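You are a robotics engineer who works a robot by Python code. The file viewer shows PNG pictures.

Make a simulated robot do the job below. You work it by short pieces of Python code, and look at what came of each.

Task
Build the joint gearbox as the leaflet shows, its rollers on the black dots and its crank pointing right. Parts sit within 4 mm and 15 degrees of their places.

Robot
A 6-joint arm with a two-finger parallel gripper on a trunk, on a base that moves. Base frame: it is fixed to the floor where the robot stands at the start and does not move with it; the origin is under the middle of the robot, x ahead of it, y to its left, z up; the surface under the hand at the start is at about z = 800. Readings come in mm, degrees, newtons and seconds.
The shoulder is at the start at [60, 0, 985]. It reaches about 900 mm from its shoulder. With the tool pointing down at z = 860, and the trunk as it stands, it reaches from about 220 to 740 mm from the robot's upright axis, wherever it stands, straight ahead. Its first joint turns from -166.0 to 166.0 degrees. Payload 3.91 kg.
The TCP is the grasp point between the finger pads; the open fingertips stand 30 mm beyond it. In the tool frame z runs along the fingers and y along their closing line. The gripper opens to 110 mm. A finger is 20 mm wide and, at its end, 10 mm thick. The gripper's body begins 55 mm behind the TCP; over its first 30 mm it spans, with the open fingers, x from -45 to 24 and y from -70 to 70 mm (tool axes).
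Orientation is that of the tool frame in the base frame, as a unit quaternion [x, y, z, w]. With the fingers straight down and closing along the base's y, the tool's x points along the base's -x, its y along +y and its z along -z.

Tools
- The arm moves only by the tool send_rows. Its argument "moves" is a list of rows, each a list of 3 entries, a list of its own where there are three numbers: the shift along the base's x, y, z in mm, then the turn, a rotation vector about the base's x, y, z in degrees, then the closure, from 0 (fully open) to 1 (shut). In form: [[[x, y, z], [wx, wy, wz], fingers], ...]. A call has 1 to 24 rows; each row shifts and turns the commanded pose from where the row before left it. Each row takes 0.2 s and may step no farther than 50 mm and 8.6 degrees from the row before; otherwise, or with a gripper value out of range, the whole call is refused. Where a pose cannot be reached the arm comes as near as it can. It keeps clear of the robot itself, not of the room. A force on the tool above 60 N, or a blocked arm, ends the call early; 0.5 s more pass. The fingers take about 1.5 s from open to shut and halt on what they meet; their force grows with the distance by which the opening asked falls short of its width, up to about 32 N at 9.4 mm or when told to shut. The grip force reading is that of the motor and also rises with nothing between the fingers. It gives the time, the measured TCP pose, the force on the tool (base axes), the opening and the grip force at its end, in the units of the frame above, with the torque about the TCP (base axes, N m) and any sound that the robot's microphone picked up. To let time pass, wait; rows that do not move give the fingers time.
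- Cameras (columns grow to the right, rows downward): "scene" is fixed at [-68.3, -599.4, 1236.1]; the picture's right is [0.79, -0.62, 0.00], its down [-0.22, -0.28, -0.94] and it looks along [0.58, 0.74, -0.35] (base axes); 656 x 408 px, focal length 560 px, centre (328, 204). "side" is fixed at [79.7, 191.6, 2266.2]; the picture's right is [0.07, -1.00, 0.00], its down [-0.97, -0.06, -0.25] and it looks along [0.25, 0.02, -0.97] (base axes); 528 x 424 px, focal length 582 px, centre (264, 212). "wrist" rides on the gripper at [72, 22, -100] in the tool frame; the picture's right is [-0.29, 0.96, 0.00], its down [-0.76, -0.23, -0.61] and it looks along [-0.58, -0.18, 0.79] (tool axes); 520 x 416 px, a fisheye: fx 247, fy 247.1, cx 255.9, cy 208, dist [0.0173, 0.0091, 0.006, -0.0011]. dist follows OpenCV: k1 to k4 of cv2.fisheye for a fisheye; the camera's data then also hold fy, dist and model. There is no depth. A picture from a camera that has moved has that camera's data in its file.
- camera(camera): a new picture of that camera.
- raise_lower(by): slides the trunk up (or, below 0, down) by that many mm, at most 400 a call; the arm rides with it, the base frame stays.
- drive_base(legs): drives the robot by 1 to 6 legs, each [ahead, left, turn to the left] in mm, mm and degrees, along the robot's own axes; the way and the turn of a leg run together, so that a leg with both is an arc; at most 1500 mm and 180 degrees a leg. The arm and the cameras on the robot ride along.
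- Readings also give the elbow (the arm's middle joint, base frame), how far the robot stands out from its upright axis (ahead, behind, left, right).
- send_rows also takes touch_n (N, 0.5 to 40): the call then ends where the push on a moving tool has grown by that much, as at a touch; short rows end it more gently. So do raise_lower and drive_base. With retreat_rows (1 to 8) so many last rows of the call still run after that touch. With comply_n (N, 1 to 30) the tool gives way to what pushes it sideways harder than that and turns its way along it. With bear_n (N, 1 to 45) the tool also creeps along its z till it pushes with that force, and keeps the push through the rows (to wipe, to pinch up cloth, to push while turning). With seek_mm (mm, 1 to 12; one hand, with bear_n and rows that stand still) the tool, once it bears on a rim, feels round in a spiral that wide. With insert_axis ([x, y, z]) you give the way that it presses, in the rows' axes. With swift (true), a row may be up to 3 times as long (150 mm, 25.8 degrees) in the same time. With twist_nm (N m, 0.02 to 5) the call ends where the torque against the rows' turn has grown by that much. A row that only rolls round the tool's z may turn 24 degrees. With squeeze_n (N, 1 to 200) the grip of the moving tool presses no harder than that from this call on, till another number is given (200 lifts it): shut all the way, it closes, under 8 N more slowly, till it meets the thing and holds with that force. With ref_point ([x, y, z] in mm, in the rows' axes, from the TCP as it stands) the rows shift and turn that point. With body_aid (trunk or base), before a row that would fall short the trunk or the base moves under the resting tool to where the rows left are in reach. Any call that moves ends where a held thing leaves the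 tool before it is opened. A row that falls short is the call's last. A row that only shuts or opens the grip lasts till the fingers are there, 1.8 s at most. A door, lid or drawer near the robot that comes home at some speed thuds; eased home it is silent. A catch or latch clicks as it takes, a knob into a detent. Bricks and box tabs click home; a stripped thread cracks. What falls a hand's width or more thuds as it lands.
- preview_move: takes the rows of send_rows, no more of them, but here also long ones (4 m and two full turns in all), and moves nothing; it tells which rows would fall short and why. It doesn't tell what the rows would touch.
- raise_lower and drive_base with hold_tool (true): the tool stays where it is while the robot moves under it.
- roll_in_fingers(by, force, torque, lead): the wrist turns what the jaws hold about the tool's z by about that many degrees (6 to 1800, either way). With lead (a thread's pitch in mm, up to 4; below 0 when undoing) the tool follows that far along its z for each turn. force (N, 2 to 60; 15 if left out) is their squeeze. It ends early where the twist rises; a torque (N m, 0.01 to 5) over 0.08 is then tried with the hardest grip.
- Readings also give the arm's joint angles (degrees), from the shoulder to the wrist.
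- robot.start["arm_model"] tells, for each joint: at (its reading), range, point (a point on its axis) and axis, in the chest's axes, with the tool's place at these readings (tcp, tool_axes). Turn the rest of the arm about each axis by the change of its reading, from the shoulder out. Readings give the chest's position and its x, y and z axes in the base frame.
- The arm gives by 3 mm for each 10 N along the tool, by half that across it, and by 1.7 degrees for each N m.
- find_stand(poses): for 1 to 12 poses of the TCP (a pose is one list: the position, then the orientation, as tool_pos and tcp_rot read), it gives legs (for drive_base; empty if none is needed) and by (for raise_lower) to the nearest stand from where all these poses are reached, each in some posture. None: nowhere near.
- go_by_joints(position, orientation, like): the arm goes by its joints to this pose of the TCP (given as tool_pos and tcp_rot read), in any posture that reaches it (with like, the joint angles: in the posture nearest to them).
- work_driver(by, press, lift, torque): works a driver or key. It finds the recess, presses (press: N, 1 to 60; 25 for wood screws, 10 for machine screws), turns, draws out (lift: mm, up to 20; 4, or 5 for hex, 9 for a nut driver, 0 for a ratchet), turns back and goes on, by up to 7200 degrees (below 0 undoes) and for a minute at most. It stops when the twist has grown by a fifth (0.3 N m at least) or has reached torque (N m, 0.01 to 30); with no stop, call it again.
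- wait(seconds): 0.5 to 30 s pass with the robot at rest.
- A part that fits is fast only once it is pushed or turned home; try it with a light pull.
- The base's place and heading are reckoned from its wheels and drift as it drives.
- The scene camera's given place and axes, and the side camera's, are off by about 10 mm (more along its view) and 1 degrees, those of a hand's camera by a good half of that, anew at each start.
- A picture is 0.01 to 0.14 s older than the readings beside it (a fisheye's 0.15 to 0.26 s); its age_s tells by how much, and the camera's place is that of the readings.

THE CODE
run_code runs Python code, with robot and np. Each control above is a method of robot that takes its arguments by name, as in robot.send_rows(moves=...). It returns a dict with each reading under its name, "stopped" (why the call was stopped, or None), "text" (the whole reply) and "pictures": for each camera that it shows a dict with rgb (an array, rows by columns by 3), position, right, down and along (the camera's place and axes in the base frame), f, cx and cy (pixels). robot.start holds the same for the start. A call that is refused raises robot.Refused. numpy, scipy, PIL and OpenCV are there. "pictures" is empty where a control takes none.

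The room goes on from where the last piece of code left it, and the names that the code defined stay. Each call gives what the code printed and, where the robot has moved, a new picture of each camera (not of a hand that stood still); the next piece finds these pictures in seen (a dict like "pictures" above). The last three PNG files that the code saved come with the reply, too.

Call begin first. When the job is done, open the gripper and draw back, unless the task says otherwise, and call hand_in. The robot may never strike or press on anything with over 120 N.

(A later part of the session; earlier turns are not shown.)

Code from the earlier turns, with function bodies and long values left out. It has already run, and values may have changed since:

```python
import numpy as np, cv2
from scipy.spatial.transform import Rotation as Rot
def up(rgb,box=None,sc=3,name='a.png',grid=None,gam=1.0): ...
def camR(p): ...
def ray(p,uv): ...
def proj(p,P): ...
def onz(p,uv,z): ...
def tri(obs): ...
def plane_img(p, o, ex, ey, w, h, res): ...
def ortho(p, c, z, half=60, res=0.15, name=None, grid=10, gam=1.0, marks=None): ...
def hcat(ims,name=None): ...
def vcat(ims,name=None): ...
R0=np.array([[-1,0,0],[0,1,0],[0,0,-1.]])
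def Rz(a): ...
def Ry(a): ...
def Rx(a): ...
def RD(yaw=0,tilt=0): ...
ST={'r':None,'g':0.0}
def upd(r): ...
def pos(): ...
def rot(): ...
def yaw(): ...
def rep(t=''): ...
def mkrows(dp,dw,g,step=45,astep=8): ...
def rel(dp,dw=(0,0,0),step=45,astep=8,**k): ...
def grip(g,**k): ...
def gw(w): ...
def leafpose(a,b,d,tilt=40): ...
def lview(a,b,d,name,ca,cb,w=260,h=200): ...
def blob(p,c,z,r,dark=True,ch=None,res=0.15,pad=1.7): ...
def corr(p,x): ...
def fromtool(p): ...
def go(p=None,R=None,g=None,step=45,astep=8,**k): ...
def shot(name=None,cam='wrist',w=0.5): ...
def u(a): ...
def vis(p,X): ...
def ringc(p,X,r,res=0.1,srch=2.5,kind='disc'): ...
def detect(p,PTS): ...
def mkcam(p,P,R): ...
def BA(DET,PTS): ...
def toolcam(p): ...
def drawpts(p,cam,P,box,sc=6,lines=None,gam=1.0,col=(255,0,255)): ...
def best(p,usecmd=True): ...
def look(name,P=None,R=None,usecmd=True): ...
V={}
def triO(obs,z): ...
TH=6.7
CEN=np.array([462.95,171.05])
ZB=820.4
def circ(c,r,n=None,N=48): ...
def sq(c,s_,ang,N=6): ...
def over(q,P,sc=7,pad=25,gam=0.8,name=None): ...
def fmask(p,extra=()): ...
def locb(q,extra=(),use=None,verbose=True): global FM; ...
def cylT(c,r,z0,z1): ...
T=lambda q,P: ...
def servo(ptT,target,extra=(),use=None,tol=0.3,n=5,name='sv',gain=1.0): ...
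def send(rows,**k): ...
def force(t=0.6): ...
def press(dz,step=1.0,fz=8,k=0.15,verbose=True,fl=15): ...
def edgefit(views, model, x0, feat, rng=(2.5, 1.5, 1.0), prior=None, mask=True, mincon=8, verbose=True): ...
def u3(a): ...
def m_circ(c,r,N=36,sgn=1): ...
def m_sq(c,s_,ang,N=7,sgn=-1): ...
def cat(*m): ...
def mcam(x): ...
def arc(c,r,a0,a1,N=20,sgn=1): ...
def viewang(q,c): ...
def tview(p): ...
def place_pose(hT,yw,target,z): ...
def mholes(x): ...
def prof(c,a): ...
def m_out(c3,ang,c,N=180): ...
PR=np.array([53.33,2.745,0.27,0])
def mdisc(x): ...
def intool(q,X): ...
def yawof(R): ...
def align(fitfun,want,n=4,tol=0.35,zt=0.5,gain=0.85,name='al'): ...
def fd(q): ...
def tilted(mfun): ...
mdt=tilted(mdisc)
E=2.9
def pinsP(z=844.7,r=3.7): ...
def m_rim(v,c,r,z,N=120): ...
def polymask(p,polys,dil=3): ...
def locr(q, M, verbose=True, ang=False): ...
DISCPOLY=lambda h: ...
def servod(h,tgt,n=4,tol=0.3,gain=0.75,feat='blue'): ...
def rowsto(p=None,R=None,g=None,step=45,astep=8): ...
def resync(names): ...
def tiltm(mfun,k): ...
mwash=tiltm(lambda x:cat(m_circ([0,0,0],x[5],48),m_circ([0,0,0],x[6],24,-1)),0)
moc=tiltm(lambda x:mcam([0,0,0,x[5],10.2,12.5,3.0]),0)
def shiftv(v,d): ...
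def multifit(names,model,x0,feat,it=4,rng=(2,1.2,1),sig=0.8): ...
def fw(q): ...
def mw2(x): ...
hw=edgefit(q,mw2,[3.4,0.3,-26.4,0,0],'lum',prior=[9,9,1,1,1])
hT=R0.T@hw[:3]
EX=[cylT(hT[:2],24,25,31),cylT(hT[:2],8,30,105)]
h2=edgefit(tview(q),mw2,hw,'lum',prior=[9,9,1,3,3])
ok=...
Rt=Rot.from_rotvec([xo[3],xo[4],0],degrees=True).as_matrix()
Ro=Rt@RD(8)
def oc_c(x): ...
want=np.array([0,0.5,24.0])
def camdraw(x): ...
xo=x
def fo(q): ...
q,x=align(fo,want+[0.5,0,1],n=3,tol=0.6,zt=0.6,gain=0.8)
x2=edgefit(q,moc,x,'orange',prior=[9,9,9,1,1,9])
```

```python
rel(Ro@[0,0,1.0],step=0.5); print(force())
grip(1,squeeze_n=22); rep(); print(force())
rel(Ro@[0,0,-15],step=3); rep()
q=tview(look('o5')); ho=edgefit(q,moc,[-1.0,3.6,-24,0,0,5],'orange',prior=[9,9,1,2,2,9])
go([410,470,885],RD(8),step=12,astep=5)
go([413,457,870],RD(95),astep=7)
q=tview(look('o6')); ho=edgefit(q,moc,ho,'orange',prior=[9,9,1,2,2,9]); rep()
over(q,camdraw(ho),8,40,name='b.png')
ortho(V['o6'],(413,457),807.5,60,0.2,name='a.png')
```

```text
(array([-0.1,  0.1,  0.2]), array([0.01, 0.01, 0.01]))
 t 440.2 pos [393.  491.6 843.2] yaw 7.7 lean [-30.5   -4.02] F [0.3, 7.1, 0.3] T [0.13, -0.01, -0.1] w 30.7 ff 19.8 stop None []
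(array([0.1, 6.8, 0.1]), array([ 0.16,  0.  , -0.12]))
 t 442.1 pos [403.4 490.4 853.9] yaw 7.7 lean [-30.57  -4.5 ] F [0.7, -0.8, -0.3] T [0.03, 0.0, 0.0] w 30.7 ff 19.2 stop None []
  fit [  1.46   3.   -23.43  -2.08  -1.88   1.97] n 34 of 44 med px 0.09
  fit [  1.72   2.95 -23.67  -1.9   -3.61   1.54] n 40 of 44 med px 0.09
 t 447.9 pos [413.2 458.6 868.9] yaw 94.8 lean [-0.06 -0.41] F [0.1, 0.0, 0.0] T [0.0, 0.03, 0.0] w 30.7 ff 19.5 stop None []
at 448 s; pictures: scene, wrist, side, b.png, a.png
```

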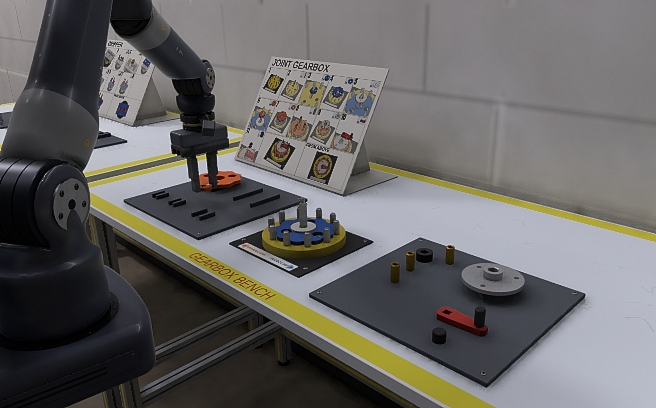

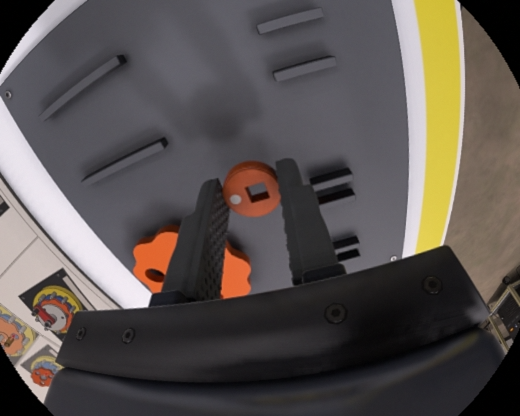

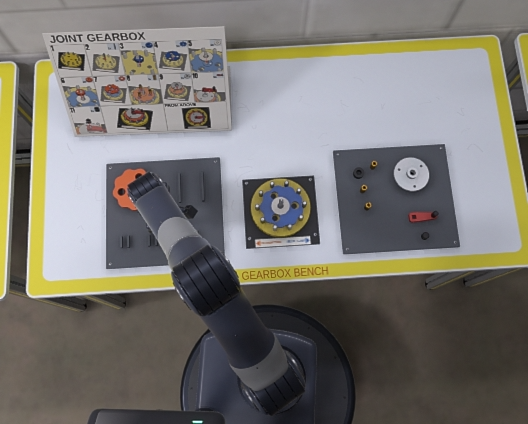

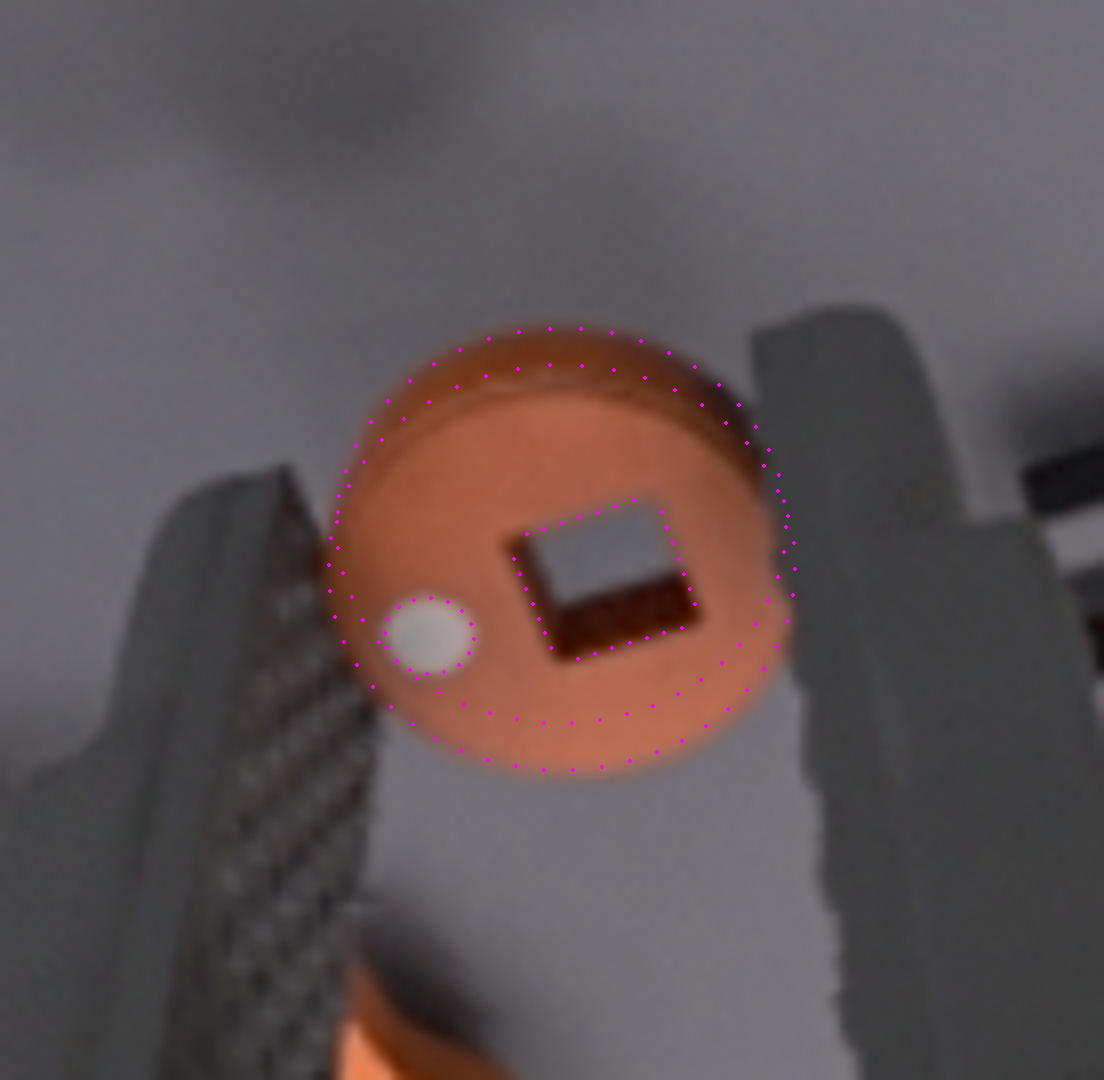

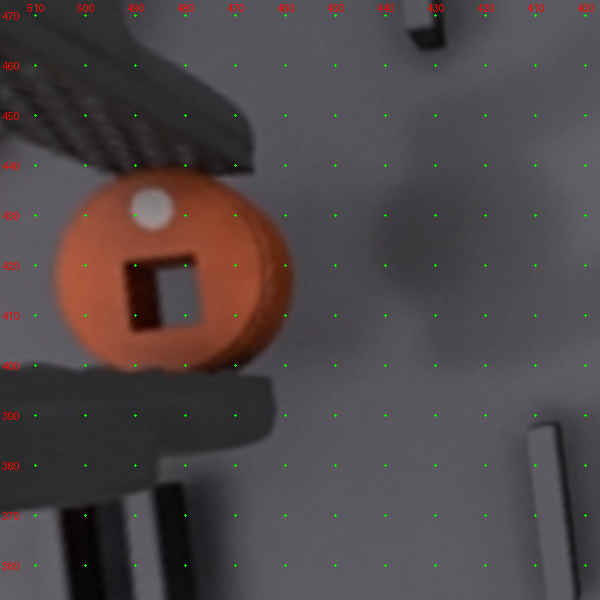

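```python
go([413,457,846],step=10); rel([0,0,-12],step=0.8,touch_n=3); rep()
grip(gw(44)); rel([0,0,22],step=8)
go(R=RD(6.5))
q=look('o7'); x1=edgefit(q,mcam,[410.3,458.5,815.5,96.5,10.15,12.46,3],'orange',rng=(3,2,1),prior=[9,9,.01,9,9,9,9])
def fc(q):
    x=edgefit(q,mcam,x1,'orange',prior=[9,9,.01,9,9,9,9],verbose=False); return x[:3]+3*u3(x[3]),x
go(R=RD(x1[3]-90))
q,x1=align(fc,[0,0.5,31],n=2,tol=0.5,zt=1)
rel([0,0,-14],step=1,touch_n=3); rep()
q=look('o8'); x1[2]=q['P'][2]-30.2+8; X,x1=fc(q); print(intool(q,X),x1)
over(q,np.vstack([mcam(x1)[0],circ(X-[0,0,2],15.8),circ(X-[0,0,8],15.8)]),8,40,name='a.png')
```

```text
t 452.0 pos [412.8 458.6 838.2] yaw 94.8 lean [-0.06 -0.41] F [0.5, -0.4, -0.2] T [0.01, 0.01, 0.02] w 30.7 ff 19.0 stop stopped in row 12: the force on the tool changed by as much as was asked; the commanded pose now lies on the row's line, as far along as the tool got []
  fit [409.41 459.58 815.5   96.23   9.99  12.58   2.94] n 44 of 44 med px 0.07
 in tool [-0.02  1.39 45.62] yaw 5.91 lean [ 0.03 -0.14] [409.   459.69 815.5   96.12   9.94  12.57   2.97]
 in tool [-1.24  0.15 32.69] yaw 6.04 lean [-0.03 -0.08] [409.59 459.47 815.5   96.37  10.05  12.45   2.97]
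 t 461.8 pos [410.8 460.9 839.2] yaw 6.0 lean [ 0.12 -0.11] F [0.7, -0.9, -0.2] T [0.01, 0.01, -0.01] w 43.8 ff 0.0 stop stopped in row 13: the force on the tool changed by as much as was asked; the commanded pose now lies on the row's line, as far along as the tool got []
[-0.18 -0.01 22.2 ] [409.12 459.22 816.7   96.43  10.05  12.43   2.95]
at 462 s; pictures: scene, wrist, side, a.png
```

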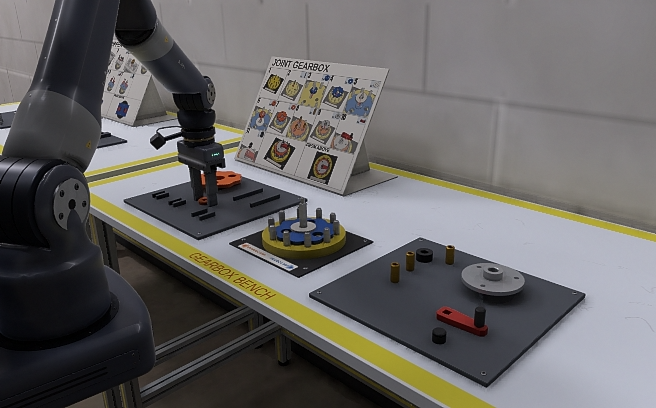

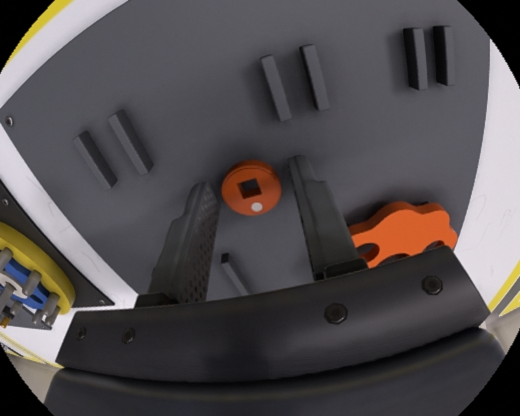

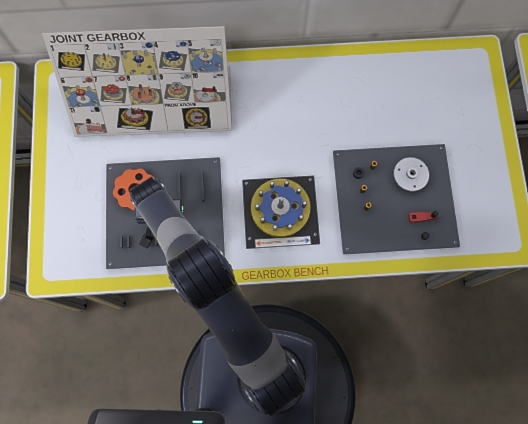

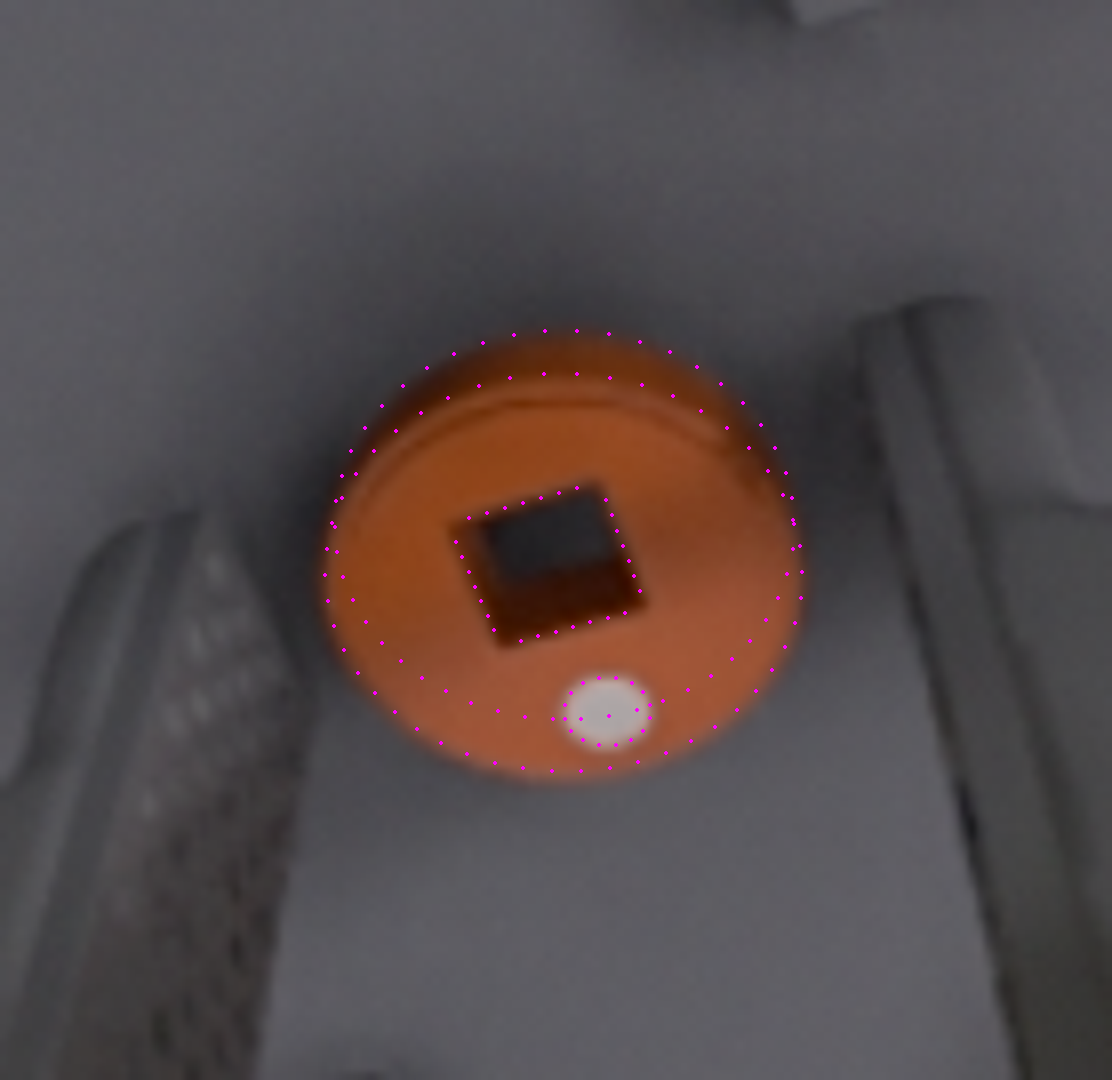

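```python
rel([0,0,0.7]); grip(1,squeeze_n=25); rep()
rel([0,0,30],step=10)
q=tview(look('o9')); ho=edgefit(q,mcam,[-3,0.3,-22.9,90,10.1,12.46,3],'orange',prior=[9,9,.01,9,9,9,9])
hT=R0.T@ho[:3]; yw=TH+180-ho[3]; print(yw)
go([413,440,945]); go(*place_pose(hT,yw,CEN,945),step=35); go(*place_pose(hT,yw,CEN,921),step=10,touch_n=4)
EX=[cylT((0,0),17,20,32),cylT((3.5,0),8,30,105)]; US=range(4,18)
q=servo(hT+[0,0,8],CEN,EX,use=US,n=3,tol=0.5,gain=0.8)
ST['cp']=ST['cp']+(q['P']-q['cp'])*0.8
zb=T(q,hT+[0,0,8])[2]
rel([0,0,879-zb],step=2,touch_n=3); rep()
q=servo(hT+[0,0,8],CEN,EX,use=US,n=4,tol=0.35,gain=0.7); print(yawof(q['R']))
over(q,np.vstack([circ([*CEN,886],2.6,N=16),T(q,sq(ho[:3],10.4,ho[3])@R0),sq([*CEN,831.4],10,TH)]),11,25,name='a.png')
```

```text
t 463.7 pos [411.5 459.7 839.7] yaw 6.0 lean [ 0.01 -0.23] F [0.4, -0.9, -0.4] T [-0.04, 0.01, 0.01] w 31.0 ff 23.6 stop None []
  fit [ -2.71   0.39 -22.9   90.06  10.23  12.54   2.99] n 44 of 44 med px 0.08
96.63693224491959
 servo err [ 1.31 -1.6 ] z 888.46 lean [-0.11 -0.03] P-cmd [-1.23  1.62 -1.64]
 servo err [ 0.18 -0.15] z 888.69 lean [-0.06 -0.13] P-cmd [-1.17  1.5  -1.42]
 t 473.2 pos [464.7 173.3 911.1] yaw 96.2 lean [-0.15 -0.17] F [1.1, -0.6, 0.2] T [-0.01, 0.01, -0.04] w 31.0 ff 23.1 stop None []
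 servo err [-0.8  -0.16] z 879.95 lean [-0.04 -0.1 ] P-cmd [0.73 0.3  0.67]
 servo err [-0.07  0.01] z 879.81 lean [-0.05 -0.1 ] P-cmd [0.56 0.24 0.53]
96.10673179777916
at 475 s; pictures: scene, wrist, side, a.png
```

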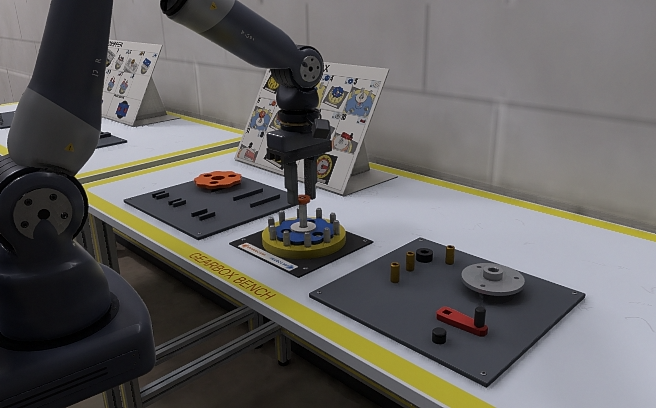

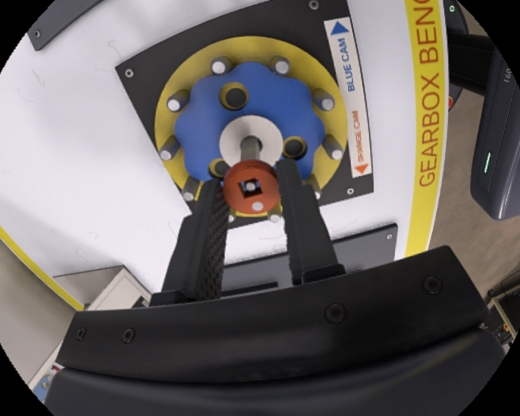

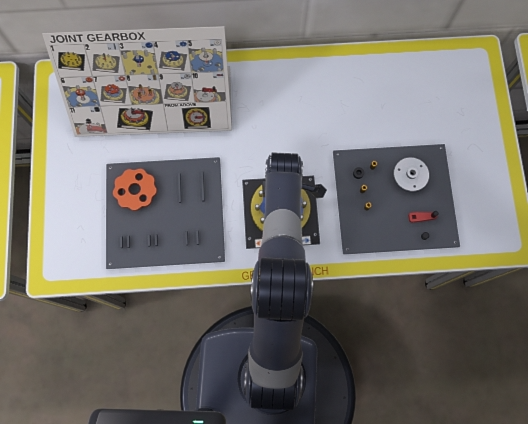

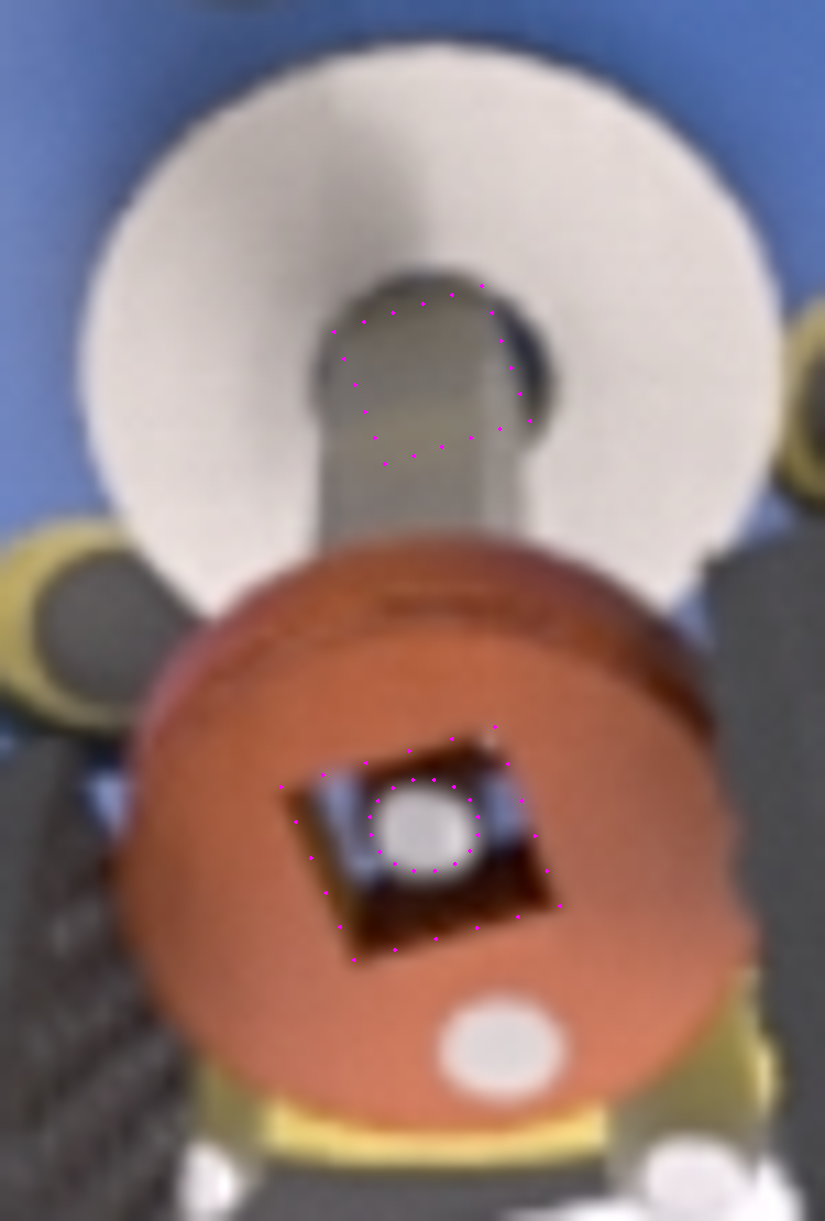

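```python
rel([0,0.2,0],[0,0,0.5])
ok=press(11,1.0,fz=3.0); print(ok)
q=servo(hT+[0,0,8],CEN,EX,use=US,n=1)
over(q,np.vstack([circ([*CEN,886],2.6,N=16),T(q,sq(ho[:3],10.4,ho[3])@R0)]),11,25,name='a.png')
if ok:
    zb=T(q,hT+[0,0,8])[2]; e=CEN-T(q,hT+[0,0,8])[:2]; rel([*(0.6*e),0])
    ok=press(zb-837,4.0,fz=3.0)
    q=servo(hT+[0,0,8],CEN,EX,use=US,n=1)
    if ok: press(9,1.0,fz=2.8)
    q=servo(hT+[0,0,8],CEN,EX,use=US,n=1)
```

```text
cz 909.2 pos [462.3 174.5 907.9] F [ 0.3 -0.3 -0.6] T [-0.01  0.02  0.04] w 31.0
  cz 908.2 pos [462.3 173.9 908.5] F [-0.3  0.3 -0.4] T [-0.03 -0.02  0.01] w 31.0
  cz 907.2 pos [462.5 174.6 907.8] F [-0.4 -0.7 -0.5] T [ 0.   -0.01  0.  ] w 31.0
  cz 906.2 pos [462.  173.7 906.9] F [ 0.4 -0.4  0.6] T [-0.03  0.    0.01] w 31.0
  cz 905.2 pos [461.4 173.  905.9] F [-0.1  0.  -0.2] T [0.   0.01 0.01] w 31.0
  cz 904.2 pos [463.2 173.2 904.4] F [ 0.4 -1.   0.4] T [ 0.01  0.02 -0.03] w 31.0
  cz 903.2 pos [461.4 174.6 903.8] F [ 0.5 -0.2 -0.4] T [ 0.02  0.   -0.02] w 31.0
  cz 902.2 pos [462.7 173.9 900.5] F [ 0.3  0.7 -0.5] T [ 0.02 -0.03  0.  ] w 31.0
  cz 901.2 pos [462.9 174.4 900.1] F [0.  0.1 0.2] T [0.01 0.02 0.  ] w 31.0
  cz 900.2 pos [462.9 173.1 901.4] F [0.8 0.3 0. ] T [ 0.01 -0.02  0.03] w 31.0
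  cz 899.2 pos [462.2 174.3 899.7] F [ 0.  -0.6 -1.1] T [0.02 0.02 0.01] w 31.0
True
 servo err [ 0.02 -0.03] z 868.32 lean [-0.16 -0.13] P-cmd [0.52 0.25 0.04]
  cz 895.2 pos [463.2 173.6 894.1] F [ 0.4  0.9 -0.7] T [0.   0.02 0.  ] w 31.0
  cz 891.2 pos [463.6 172.5 891.3] F [ 1.1  0.1 -0.6] T [-0.01 -0.01  0.03] w 31.0
  cz 887.2 pos [463.7 172.3 888. ] F [ 0.  -0.5 -0.2] T [ 0.03  0.01 -0.01] w 31.0
  cz 883.2 pos [462.5 174.3 882.6] F [ 0.2 -0.2 -0.1] T [ 0.02 -0.01  0.03] w 31.0
  cz 879.2 pos [462.6 173.4 879.9] F [ 0.4  0.8 -0.4] T [0.02 0.   0.03] w 31.0
  cz 875.2 pos [463.5 173.5 875.9] F [-0.2  0.4 -0.4] T [0.   0.   0.03] w 31.0
  cz 871.2 pos [462.9 172.9 869.8] F [ 0.3  0.3 -0.3] T [0.02 0.   0.  ] w 31.0
  cz 867.2 pos [463.  173.4 866.8] F [0.7 0.4 0.3] T [ 0.02  0.02 -0.02] w 31.0
 servo err [-0.31  0.53] z 836.56 lean [-0.11 -0.06] P-cmd [ 0.64 -0.47  0.28]
  cz 866.2 pos [463.6 173.6 867.3] F [-0.2 -0.1  0.1] T [-0.03 -0.02 -0.02] w 31.0
  cz 865.2 pos [463.8 172.9 865.4] F [ 0.5 -0.4  0.1] T [-0.02  0.03  0.  ] w 31.0
  cz 864.2 pos [463.9 172.9 865.4] F [-0.3 -0.4 -0.1] T [0.   0.01 0.  ] w 31.0
  cz 863.2 pos [464.2 173.9 863.3] F [-1.3  0.3 -0.3] T [ 0.01 -0.02 -0.02] w 31.0
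  cz 862.2 pos [464.5 174.  862.9] F [-1.2 -0.5  0.4] T [-0.01  0.06  0.01] w 31.0
  cz 861.2 pos [463.  174.2 863.5] F [-0.3 -1.5  3.9] T [ 0.   -0.07  0.  ] w 31.0
 servo err [-0.42  0.23] z 832.45 lean [-0.07 -0.19] P-cmd [ 1.1  -0.1   2.16]
at 499 s; pictures: scene, wrist, side, a.png
```

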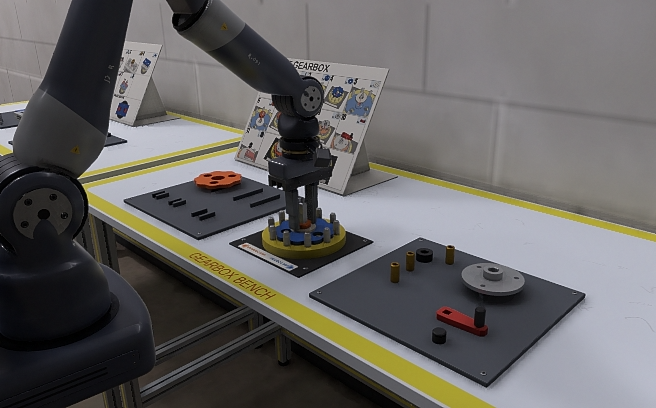

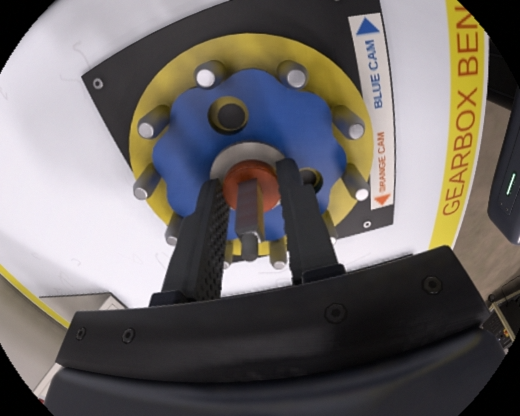

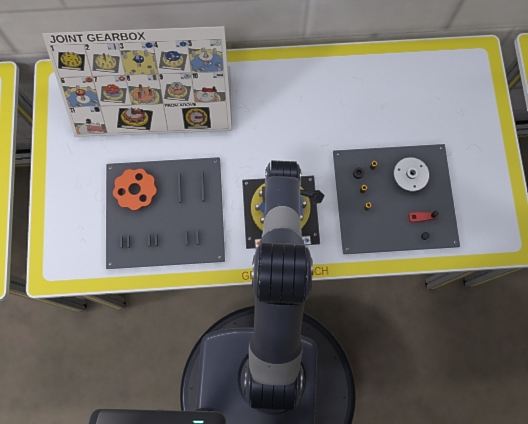

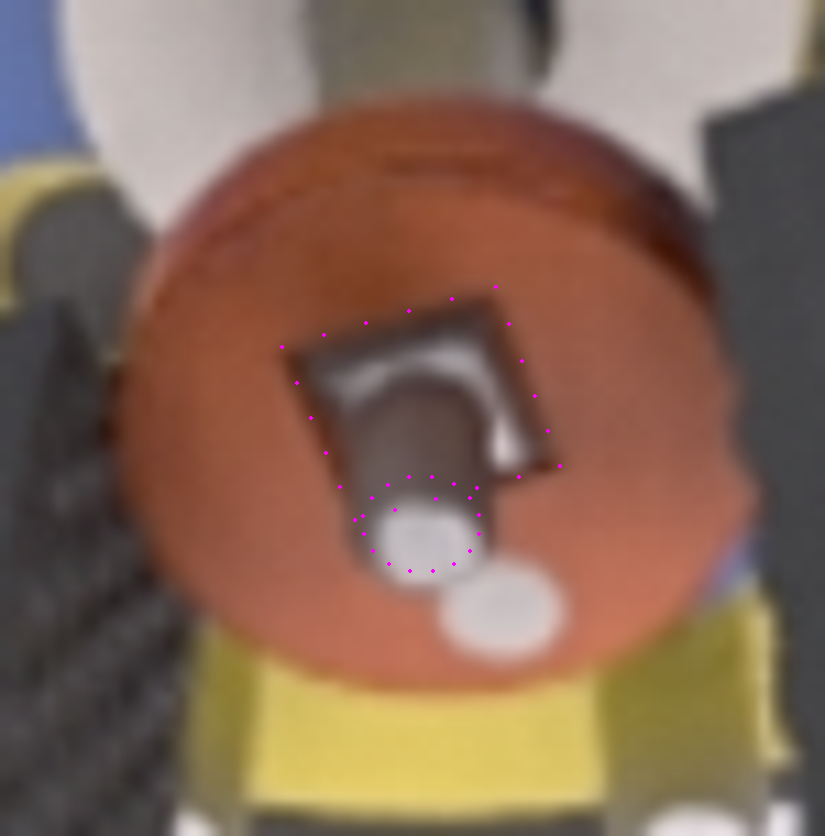

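```python
rel([0,0,1.3]); grip(gw(44)); rel([0,0,20],step=6,touch_n=5); rel([0,0,60],step=25)
q=locb(look('e2',[CEN[0]+10,CEN[1],938],RD(-30)),use=US)
ortho(q,CEN,839.5,35,0.08,name='a.png',marks=[(*(CEN+3*u(TH+180)),15.8),(*(CEN+12.5*u(TH+180)),3)])
grip(0)
DPH=20
xd=np.array([491,549,825.4,76.6])
psi=xd[3]+18-90; g0=xd[:2]+20.55*u(psi+90)
go([480,330,940],RD(0)); go([*g0,890],RD(psi))
q=look('od0'); x=edgefit(q,mdisc,xd,'orange',rng=(4,2.5,1.5,1),prior=[9,9,9,9]); xd=x
x=edgefit(q,mholes,np.r_[xd,33.7,10.1,16],'orange',prior=[9,9,.01,9,9,9,9]); c=edgefit(q,lambda y:m_out(x[:3],x[3]+y[4],y[:4]),[*PR,20],'orange')
over(q,mdisc(xd)[0],5,20,name='b.png')
```

```text
locb dP [-0.66 -0.72 -0.41] P [472.63 169.53 937.55] P-cmd [-0.32 -1.52 -0.45] lean [-0.23 -0.05] {5: 0.5, 6: 0.3, 7: 0.1, 8: 0.1, 9: 0.1, 10: 0.1, 11: 0.4, 12: 0.6, 13: 0.1, 14: 0.2, 15: 0.2, 17: 0.2}
  fit [489.99 548.41 825.83  76.75] n 198 of 198 med px 0.08
  fit [490.   548.41 825.83  76.75  33.71  10.11  15.99] n 108 of 108 med px 0.09
  fit [53.33  2.75  0.26 -0.02 19.99] n 180 of 180 med px 0.08
at 512 s; pictures: scene, wrist, side, a.png, b.png
```

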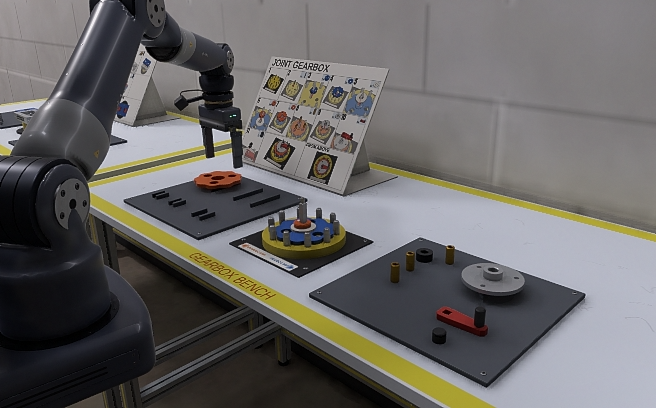

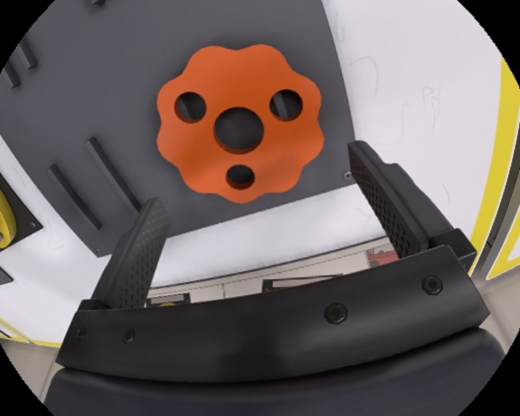

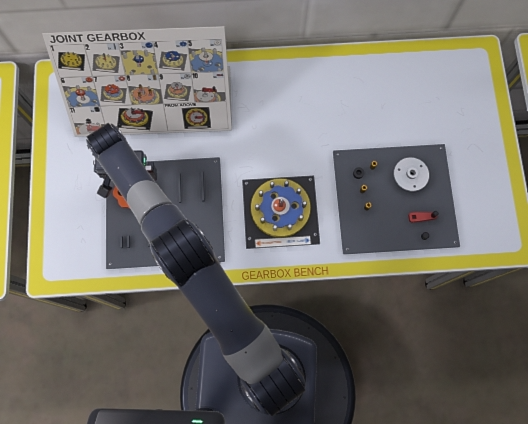

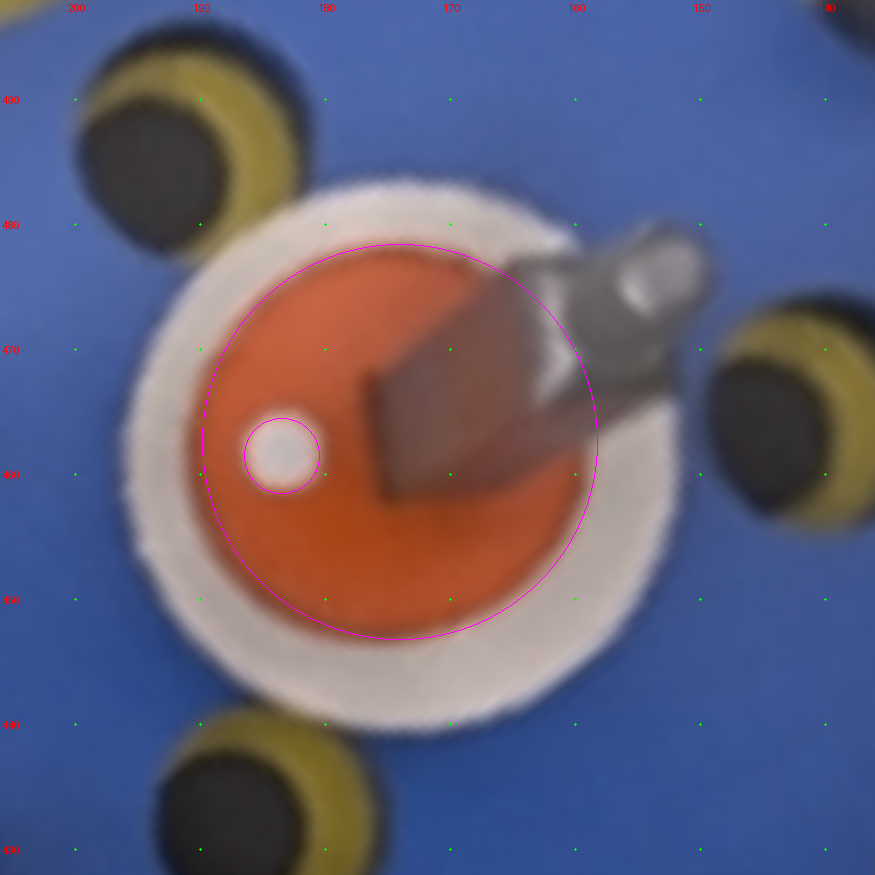

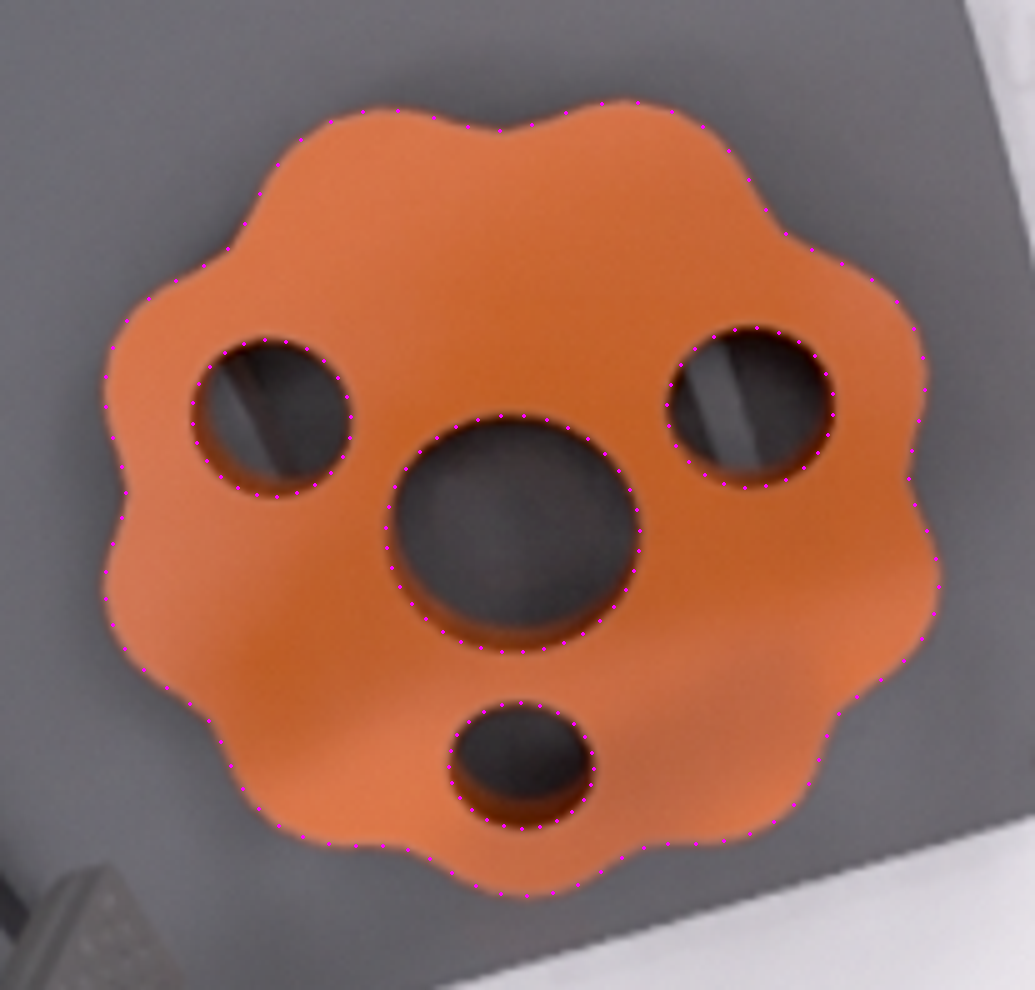

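```python
def fd(q):
    x=edgefit(q,mdisc,xd[:4],'orange',prior=[9,9,9,9],verbose=False); return x[:3],x
rel([0,0,0],[0,0,xd[3]+18-90-yawof(q['R'])])
q,x=align(fd,[20.55,0.6,35],n=3,tol=0.7,zt=2,gain=0.9)
rel([0,0,-10],step=2,touch_n=3); rep()
q,x=align(fd,[20.55,0.7,23.2],n=6,tol=0.45,zt=0.55,gain=0.7)
grip(1,squeeze_n=32); rep(); print(force())
q=look('od1'); X,x=fd(q); print(intool(q,X),x,x[3]-yawof(q['R']))
rel([0,0,12],step=3); rel([0,0,30],step=10); rep()
q=tview(look('od2')); hd=edgefit(q,mdt,[-20.5,0.7,-23.5,72,0,0],'orange')
over(q,mdt(hd)[0],4,20,name='a.png')
```

```text
in tool [21.46 -1.12 64.54] yaw 4.95 lean [-0.12 -0.16] [489.78 548.52 824.55  76.66]
 in tool [21.32  0.58 38.77] yaw 4.93 lean [-0.16 -0.23] [489.61 548.94 824.99  76.67]
 in tool [20.41  1.76 35.38] yaw 4.88 lean [-0.11 -0.26] [489.31 549.11 825.25  76.59]
 t 517.1 pos [510.9 549.2 850.2] yaw 4.9 lean [-0.1  -0.23] F [-0.3, 0.4, 0.5] T [-0.02, 0.0, -0.01] w 109.6 ff 0.1 stop None []
 in tool [20.44  2.26 24.7 ] yaw 4.96 lean [-0.16 -0.23] [489.35 549.25 825.39  76.64]
 in tool [20.64  2.22 23.91] yaw 4.96 lean [-0.24 -0.18] [489.14 549.72 824.58  76.63]
 in tool [20.15  0.06 23.75] yaw 4.97 lean [-0.15 -0.17] [489.22 548.99 824.92  76.64]
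 in tool [21.02  0.73 22.76] yaw 4.94 lean [-0.14 -0.24] [489.33 549.02 824.69  76.63]
 in tool [21.04  0.72 22.79] yaw 4.94 lean [-0.14 -0.24] [489.21 549.   824.76  76.63]
 in tool [21.21  0.64 23.79] yaw 4.98 lean [-0.16 -0.3 ] [489.24 548.59 825.    76.69]
 t 523.4 pos [511.2 549.6 849. ] yaw 4.9 lean [-0.1  -0.35] F [-0.5, -0.3, 0.3] T [0.05, -0.02, 0.0] w 100.8 ff 31.7 stop None []
(array([ 0.1, -0.5,  0. ]), array([ 0.02, -0.06,  0.03]))
[20.76 -0.51 23.82] [489.44 547.71 825.08  76.62] 71.63178979237817
 t 526.7 pos [507.8 551.5 891.9] yaw 4.9 lean [-0.1  -0.35] F [0.1, -0.2, -1.4] T [0.02, 0.0, 0.06] w 100.8 ff 31.9 stop None []
  fit [-20.72  -0.42 -24.14  71.58  -0.07  -0.15] n 171 of 198 med px 0.18
at 527 s; pictures: scene, wrist, side, a.png
```

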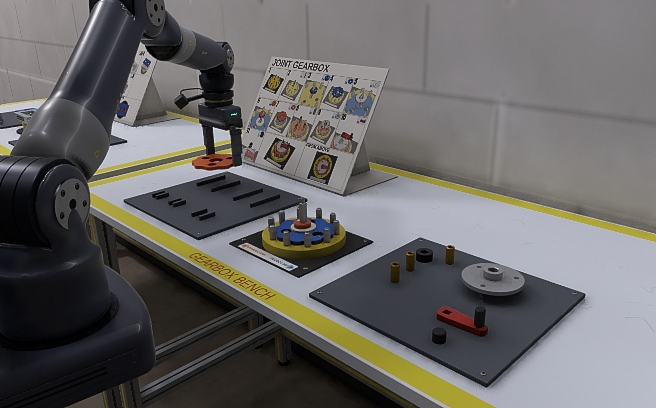

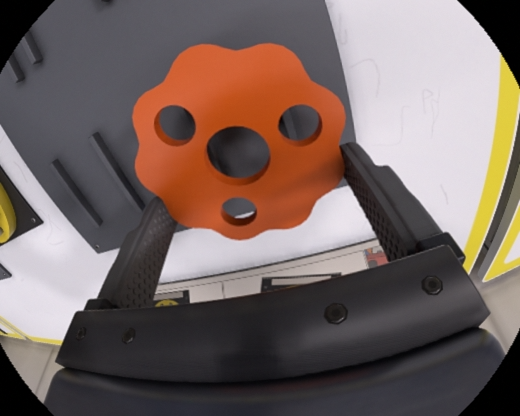

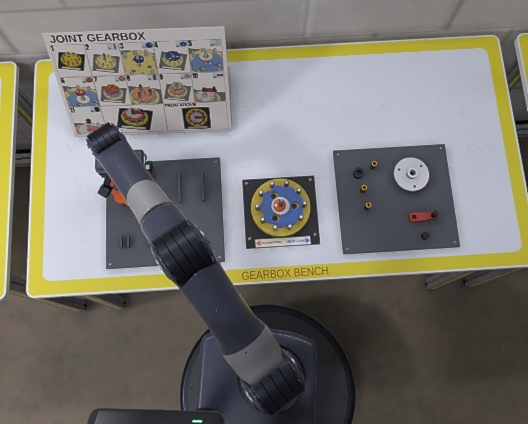

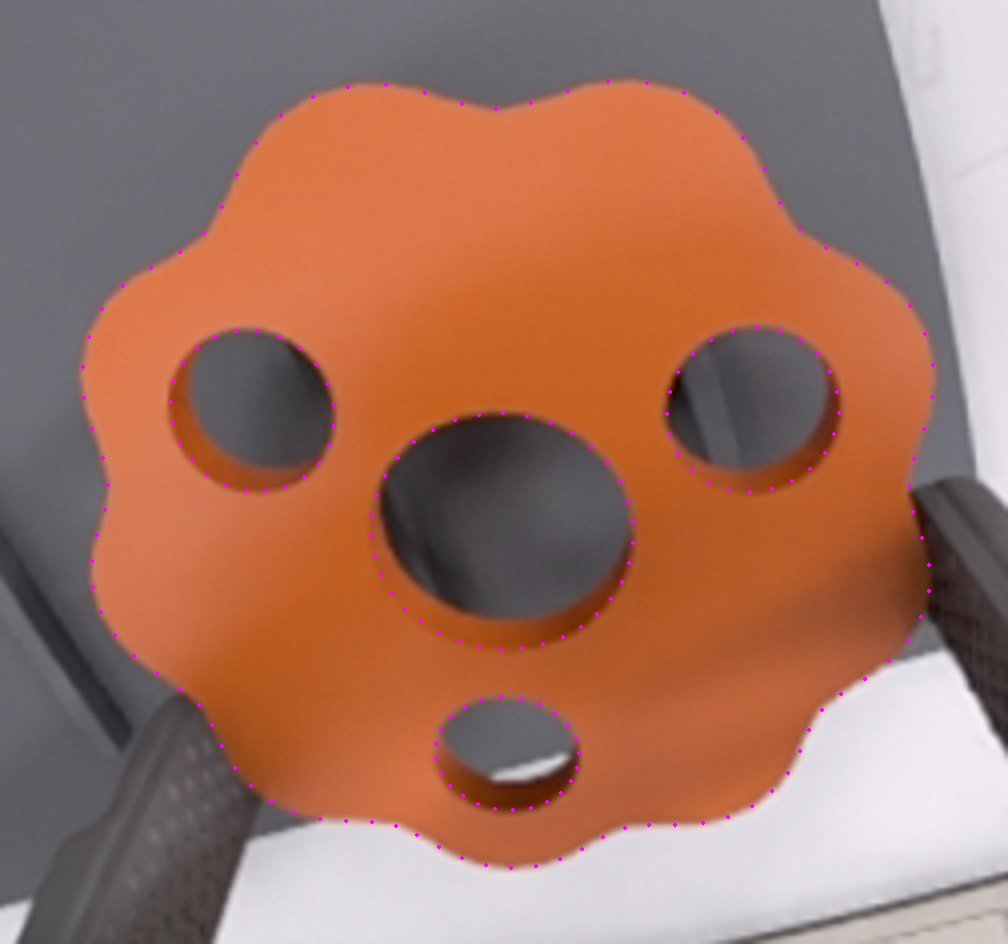

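```python
hT=R0.T@hd[:3]; yw=TH-hd[3]; tgt=CEN+E*u(TH+180); print(hT,yw)
go([505,530,950],step=20); go(*place_pose(hT,yw-0.2,tgt,950),step=25,astep=6)
go(*place_pose(hT,yw-0.2,tgt,925),step=12)
q,hd2=servod(hd,tgt,n=2,tol=0.8,gain=0.9,feat='orange')
zb=T(q,R0.T@hd2[:3]+[0,0,8])[2]
rel([0,0,848.5-zb],step=5,touch_n=3); rep()
q,hd2=servod(hd2,tgt,n=4,tol=0.4,feat='orange')
over(q,np.vstack([pinsP(),T(q,mdt(hd2)[0]@R0),m_rim(q,CEN,75.12,ZB)[0]]),4.5,10,name='a.png')
```

```text
[20.72 -0.42 24.14] -64.87518668914319
  fit [-0.15 -0.2   0.23] n 45 of 120 med px 0.06
  fit [-0.5  -0.08  0.22 -0.21] n 16 of 140 med px 0.11
 err [-0.4 -0.5] zb 891.47 dang -0.49 lean [-0.15  0.03] h [-20.7   -0.5  -24.36  71.6    0.14  -0.63]
 t 536.4 pos [472.  155.6 882.3] yaw -65.5 lean [-0.06 -0.1 ] F [-0.5, -0.5, -1.2] T [-0.03, 0.01, -0.02] w 100.8 ff 31.9 stop None []
  fit [-0.13 -0.26 -0.72] n 59 of 120 med px 0.06
  fit [-0.41 -0.2  -0.72 -0.18] n 42 of 140 med px 0.16
 err [-0.52  0.2 ] zb 850.48 dang -0.39 lean [-0.23  0.07] h [-20.74  -0.5  -24.09  71.69   0.31  -0.52]
 err [0.12 0.06] zb 850.58 dang -0.37 lean [-0.17 -0.04] h [-20.74  -0.51 -24.1   71.67   0.34  -0.56]
at 538 s; pictures: scene, wrist, side, a.png
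```

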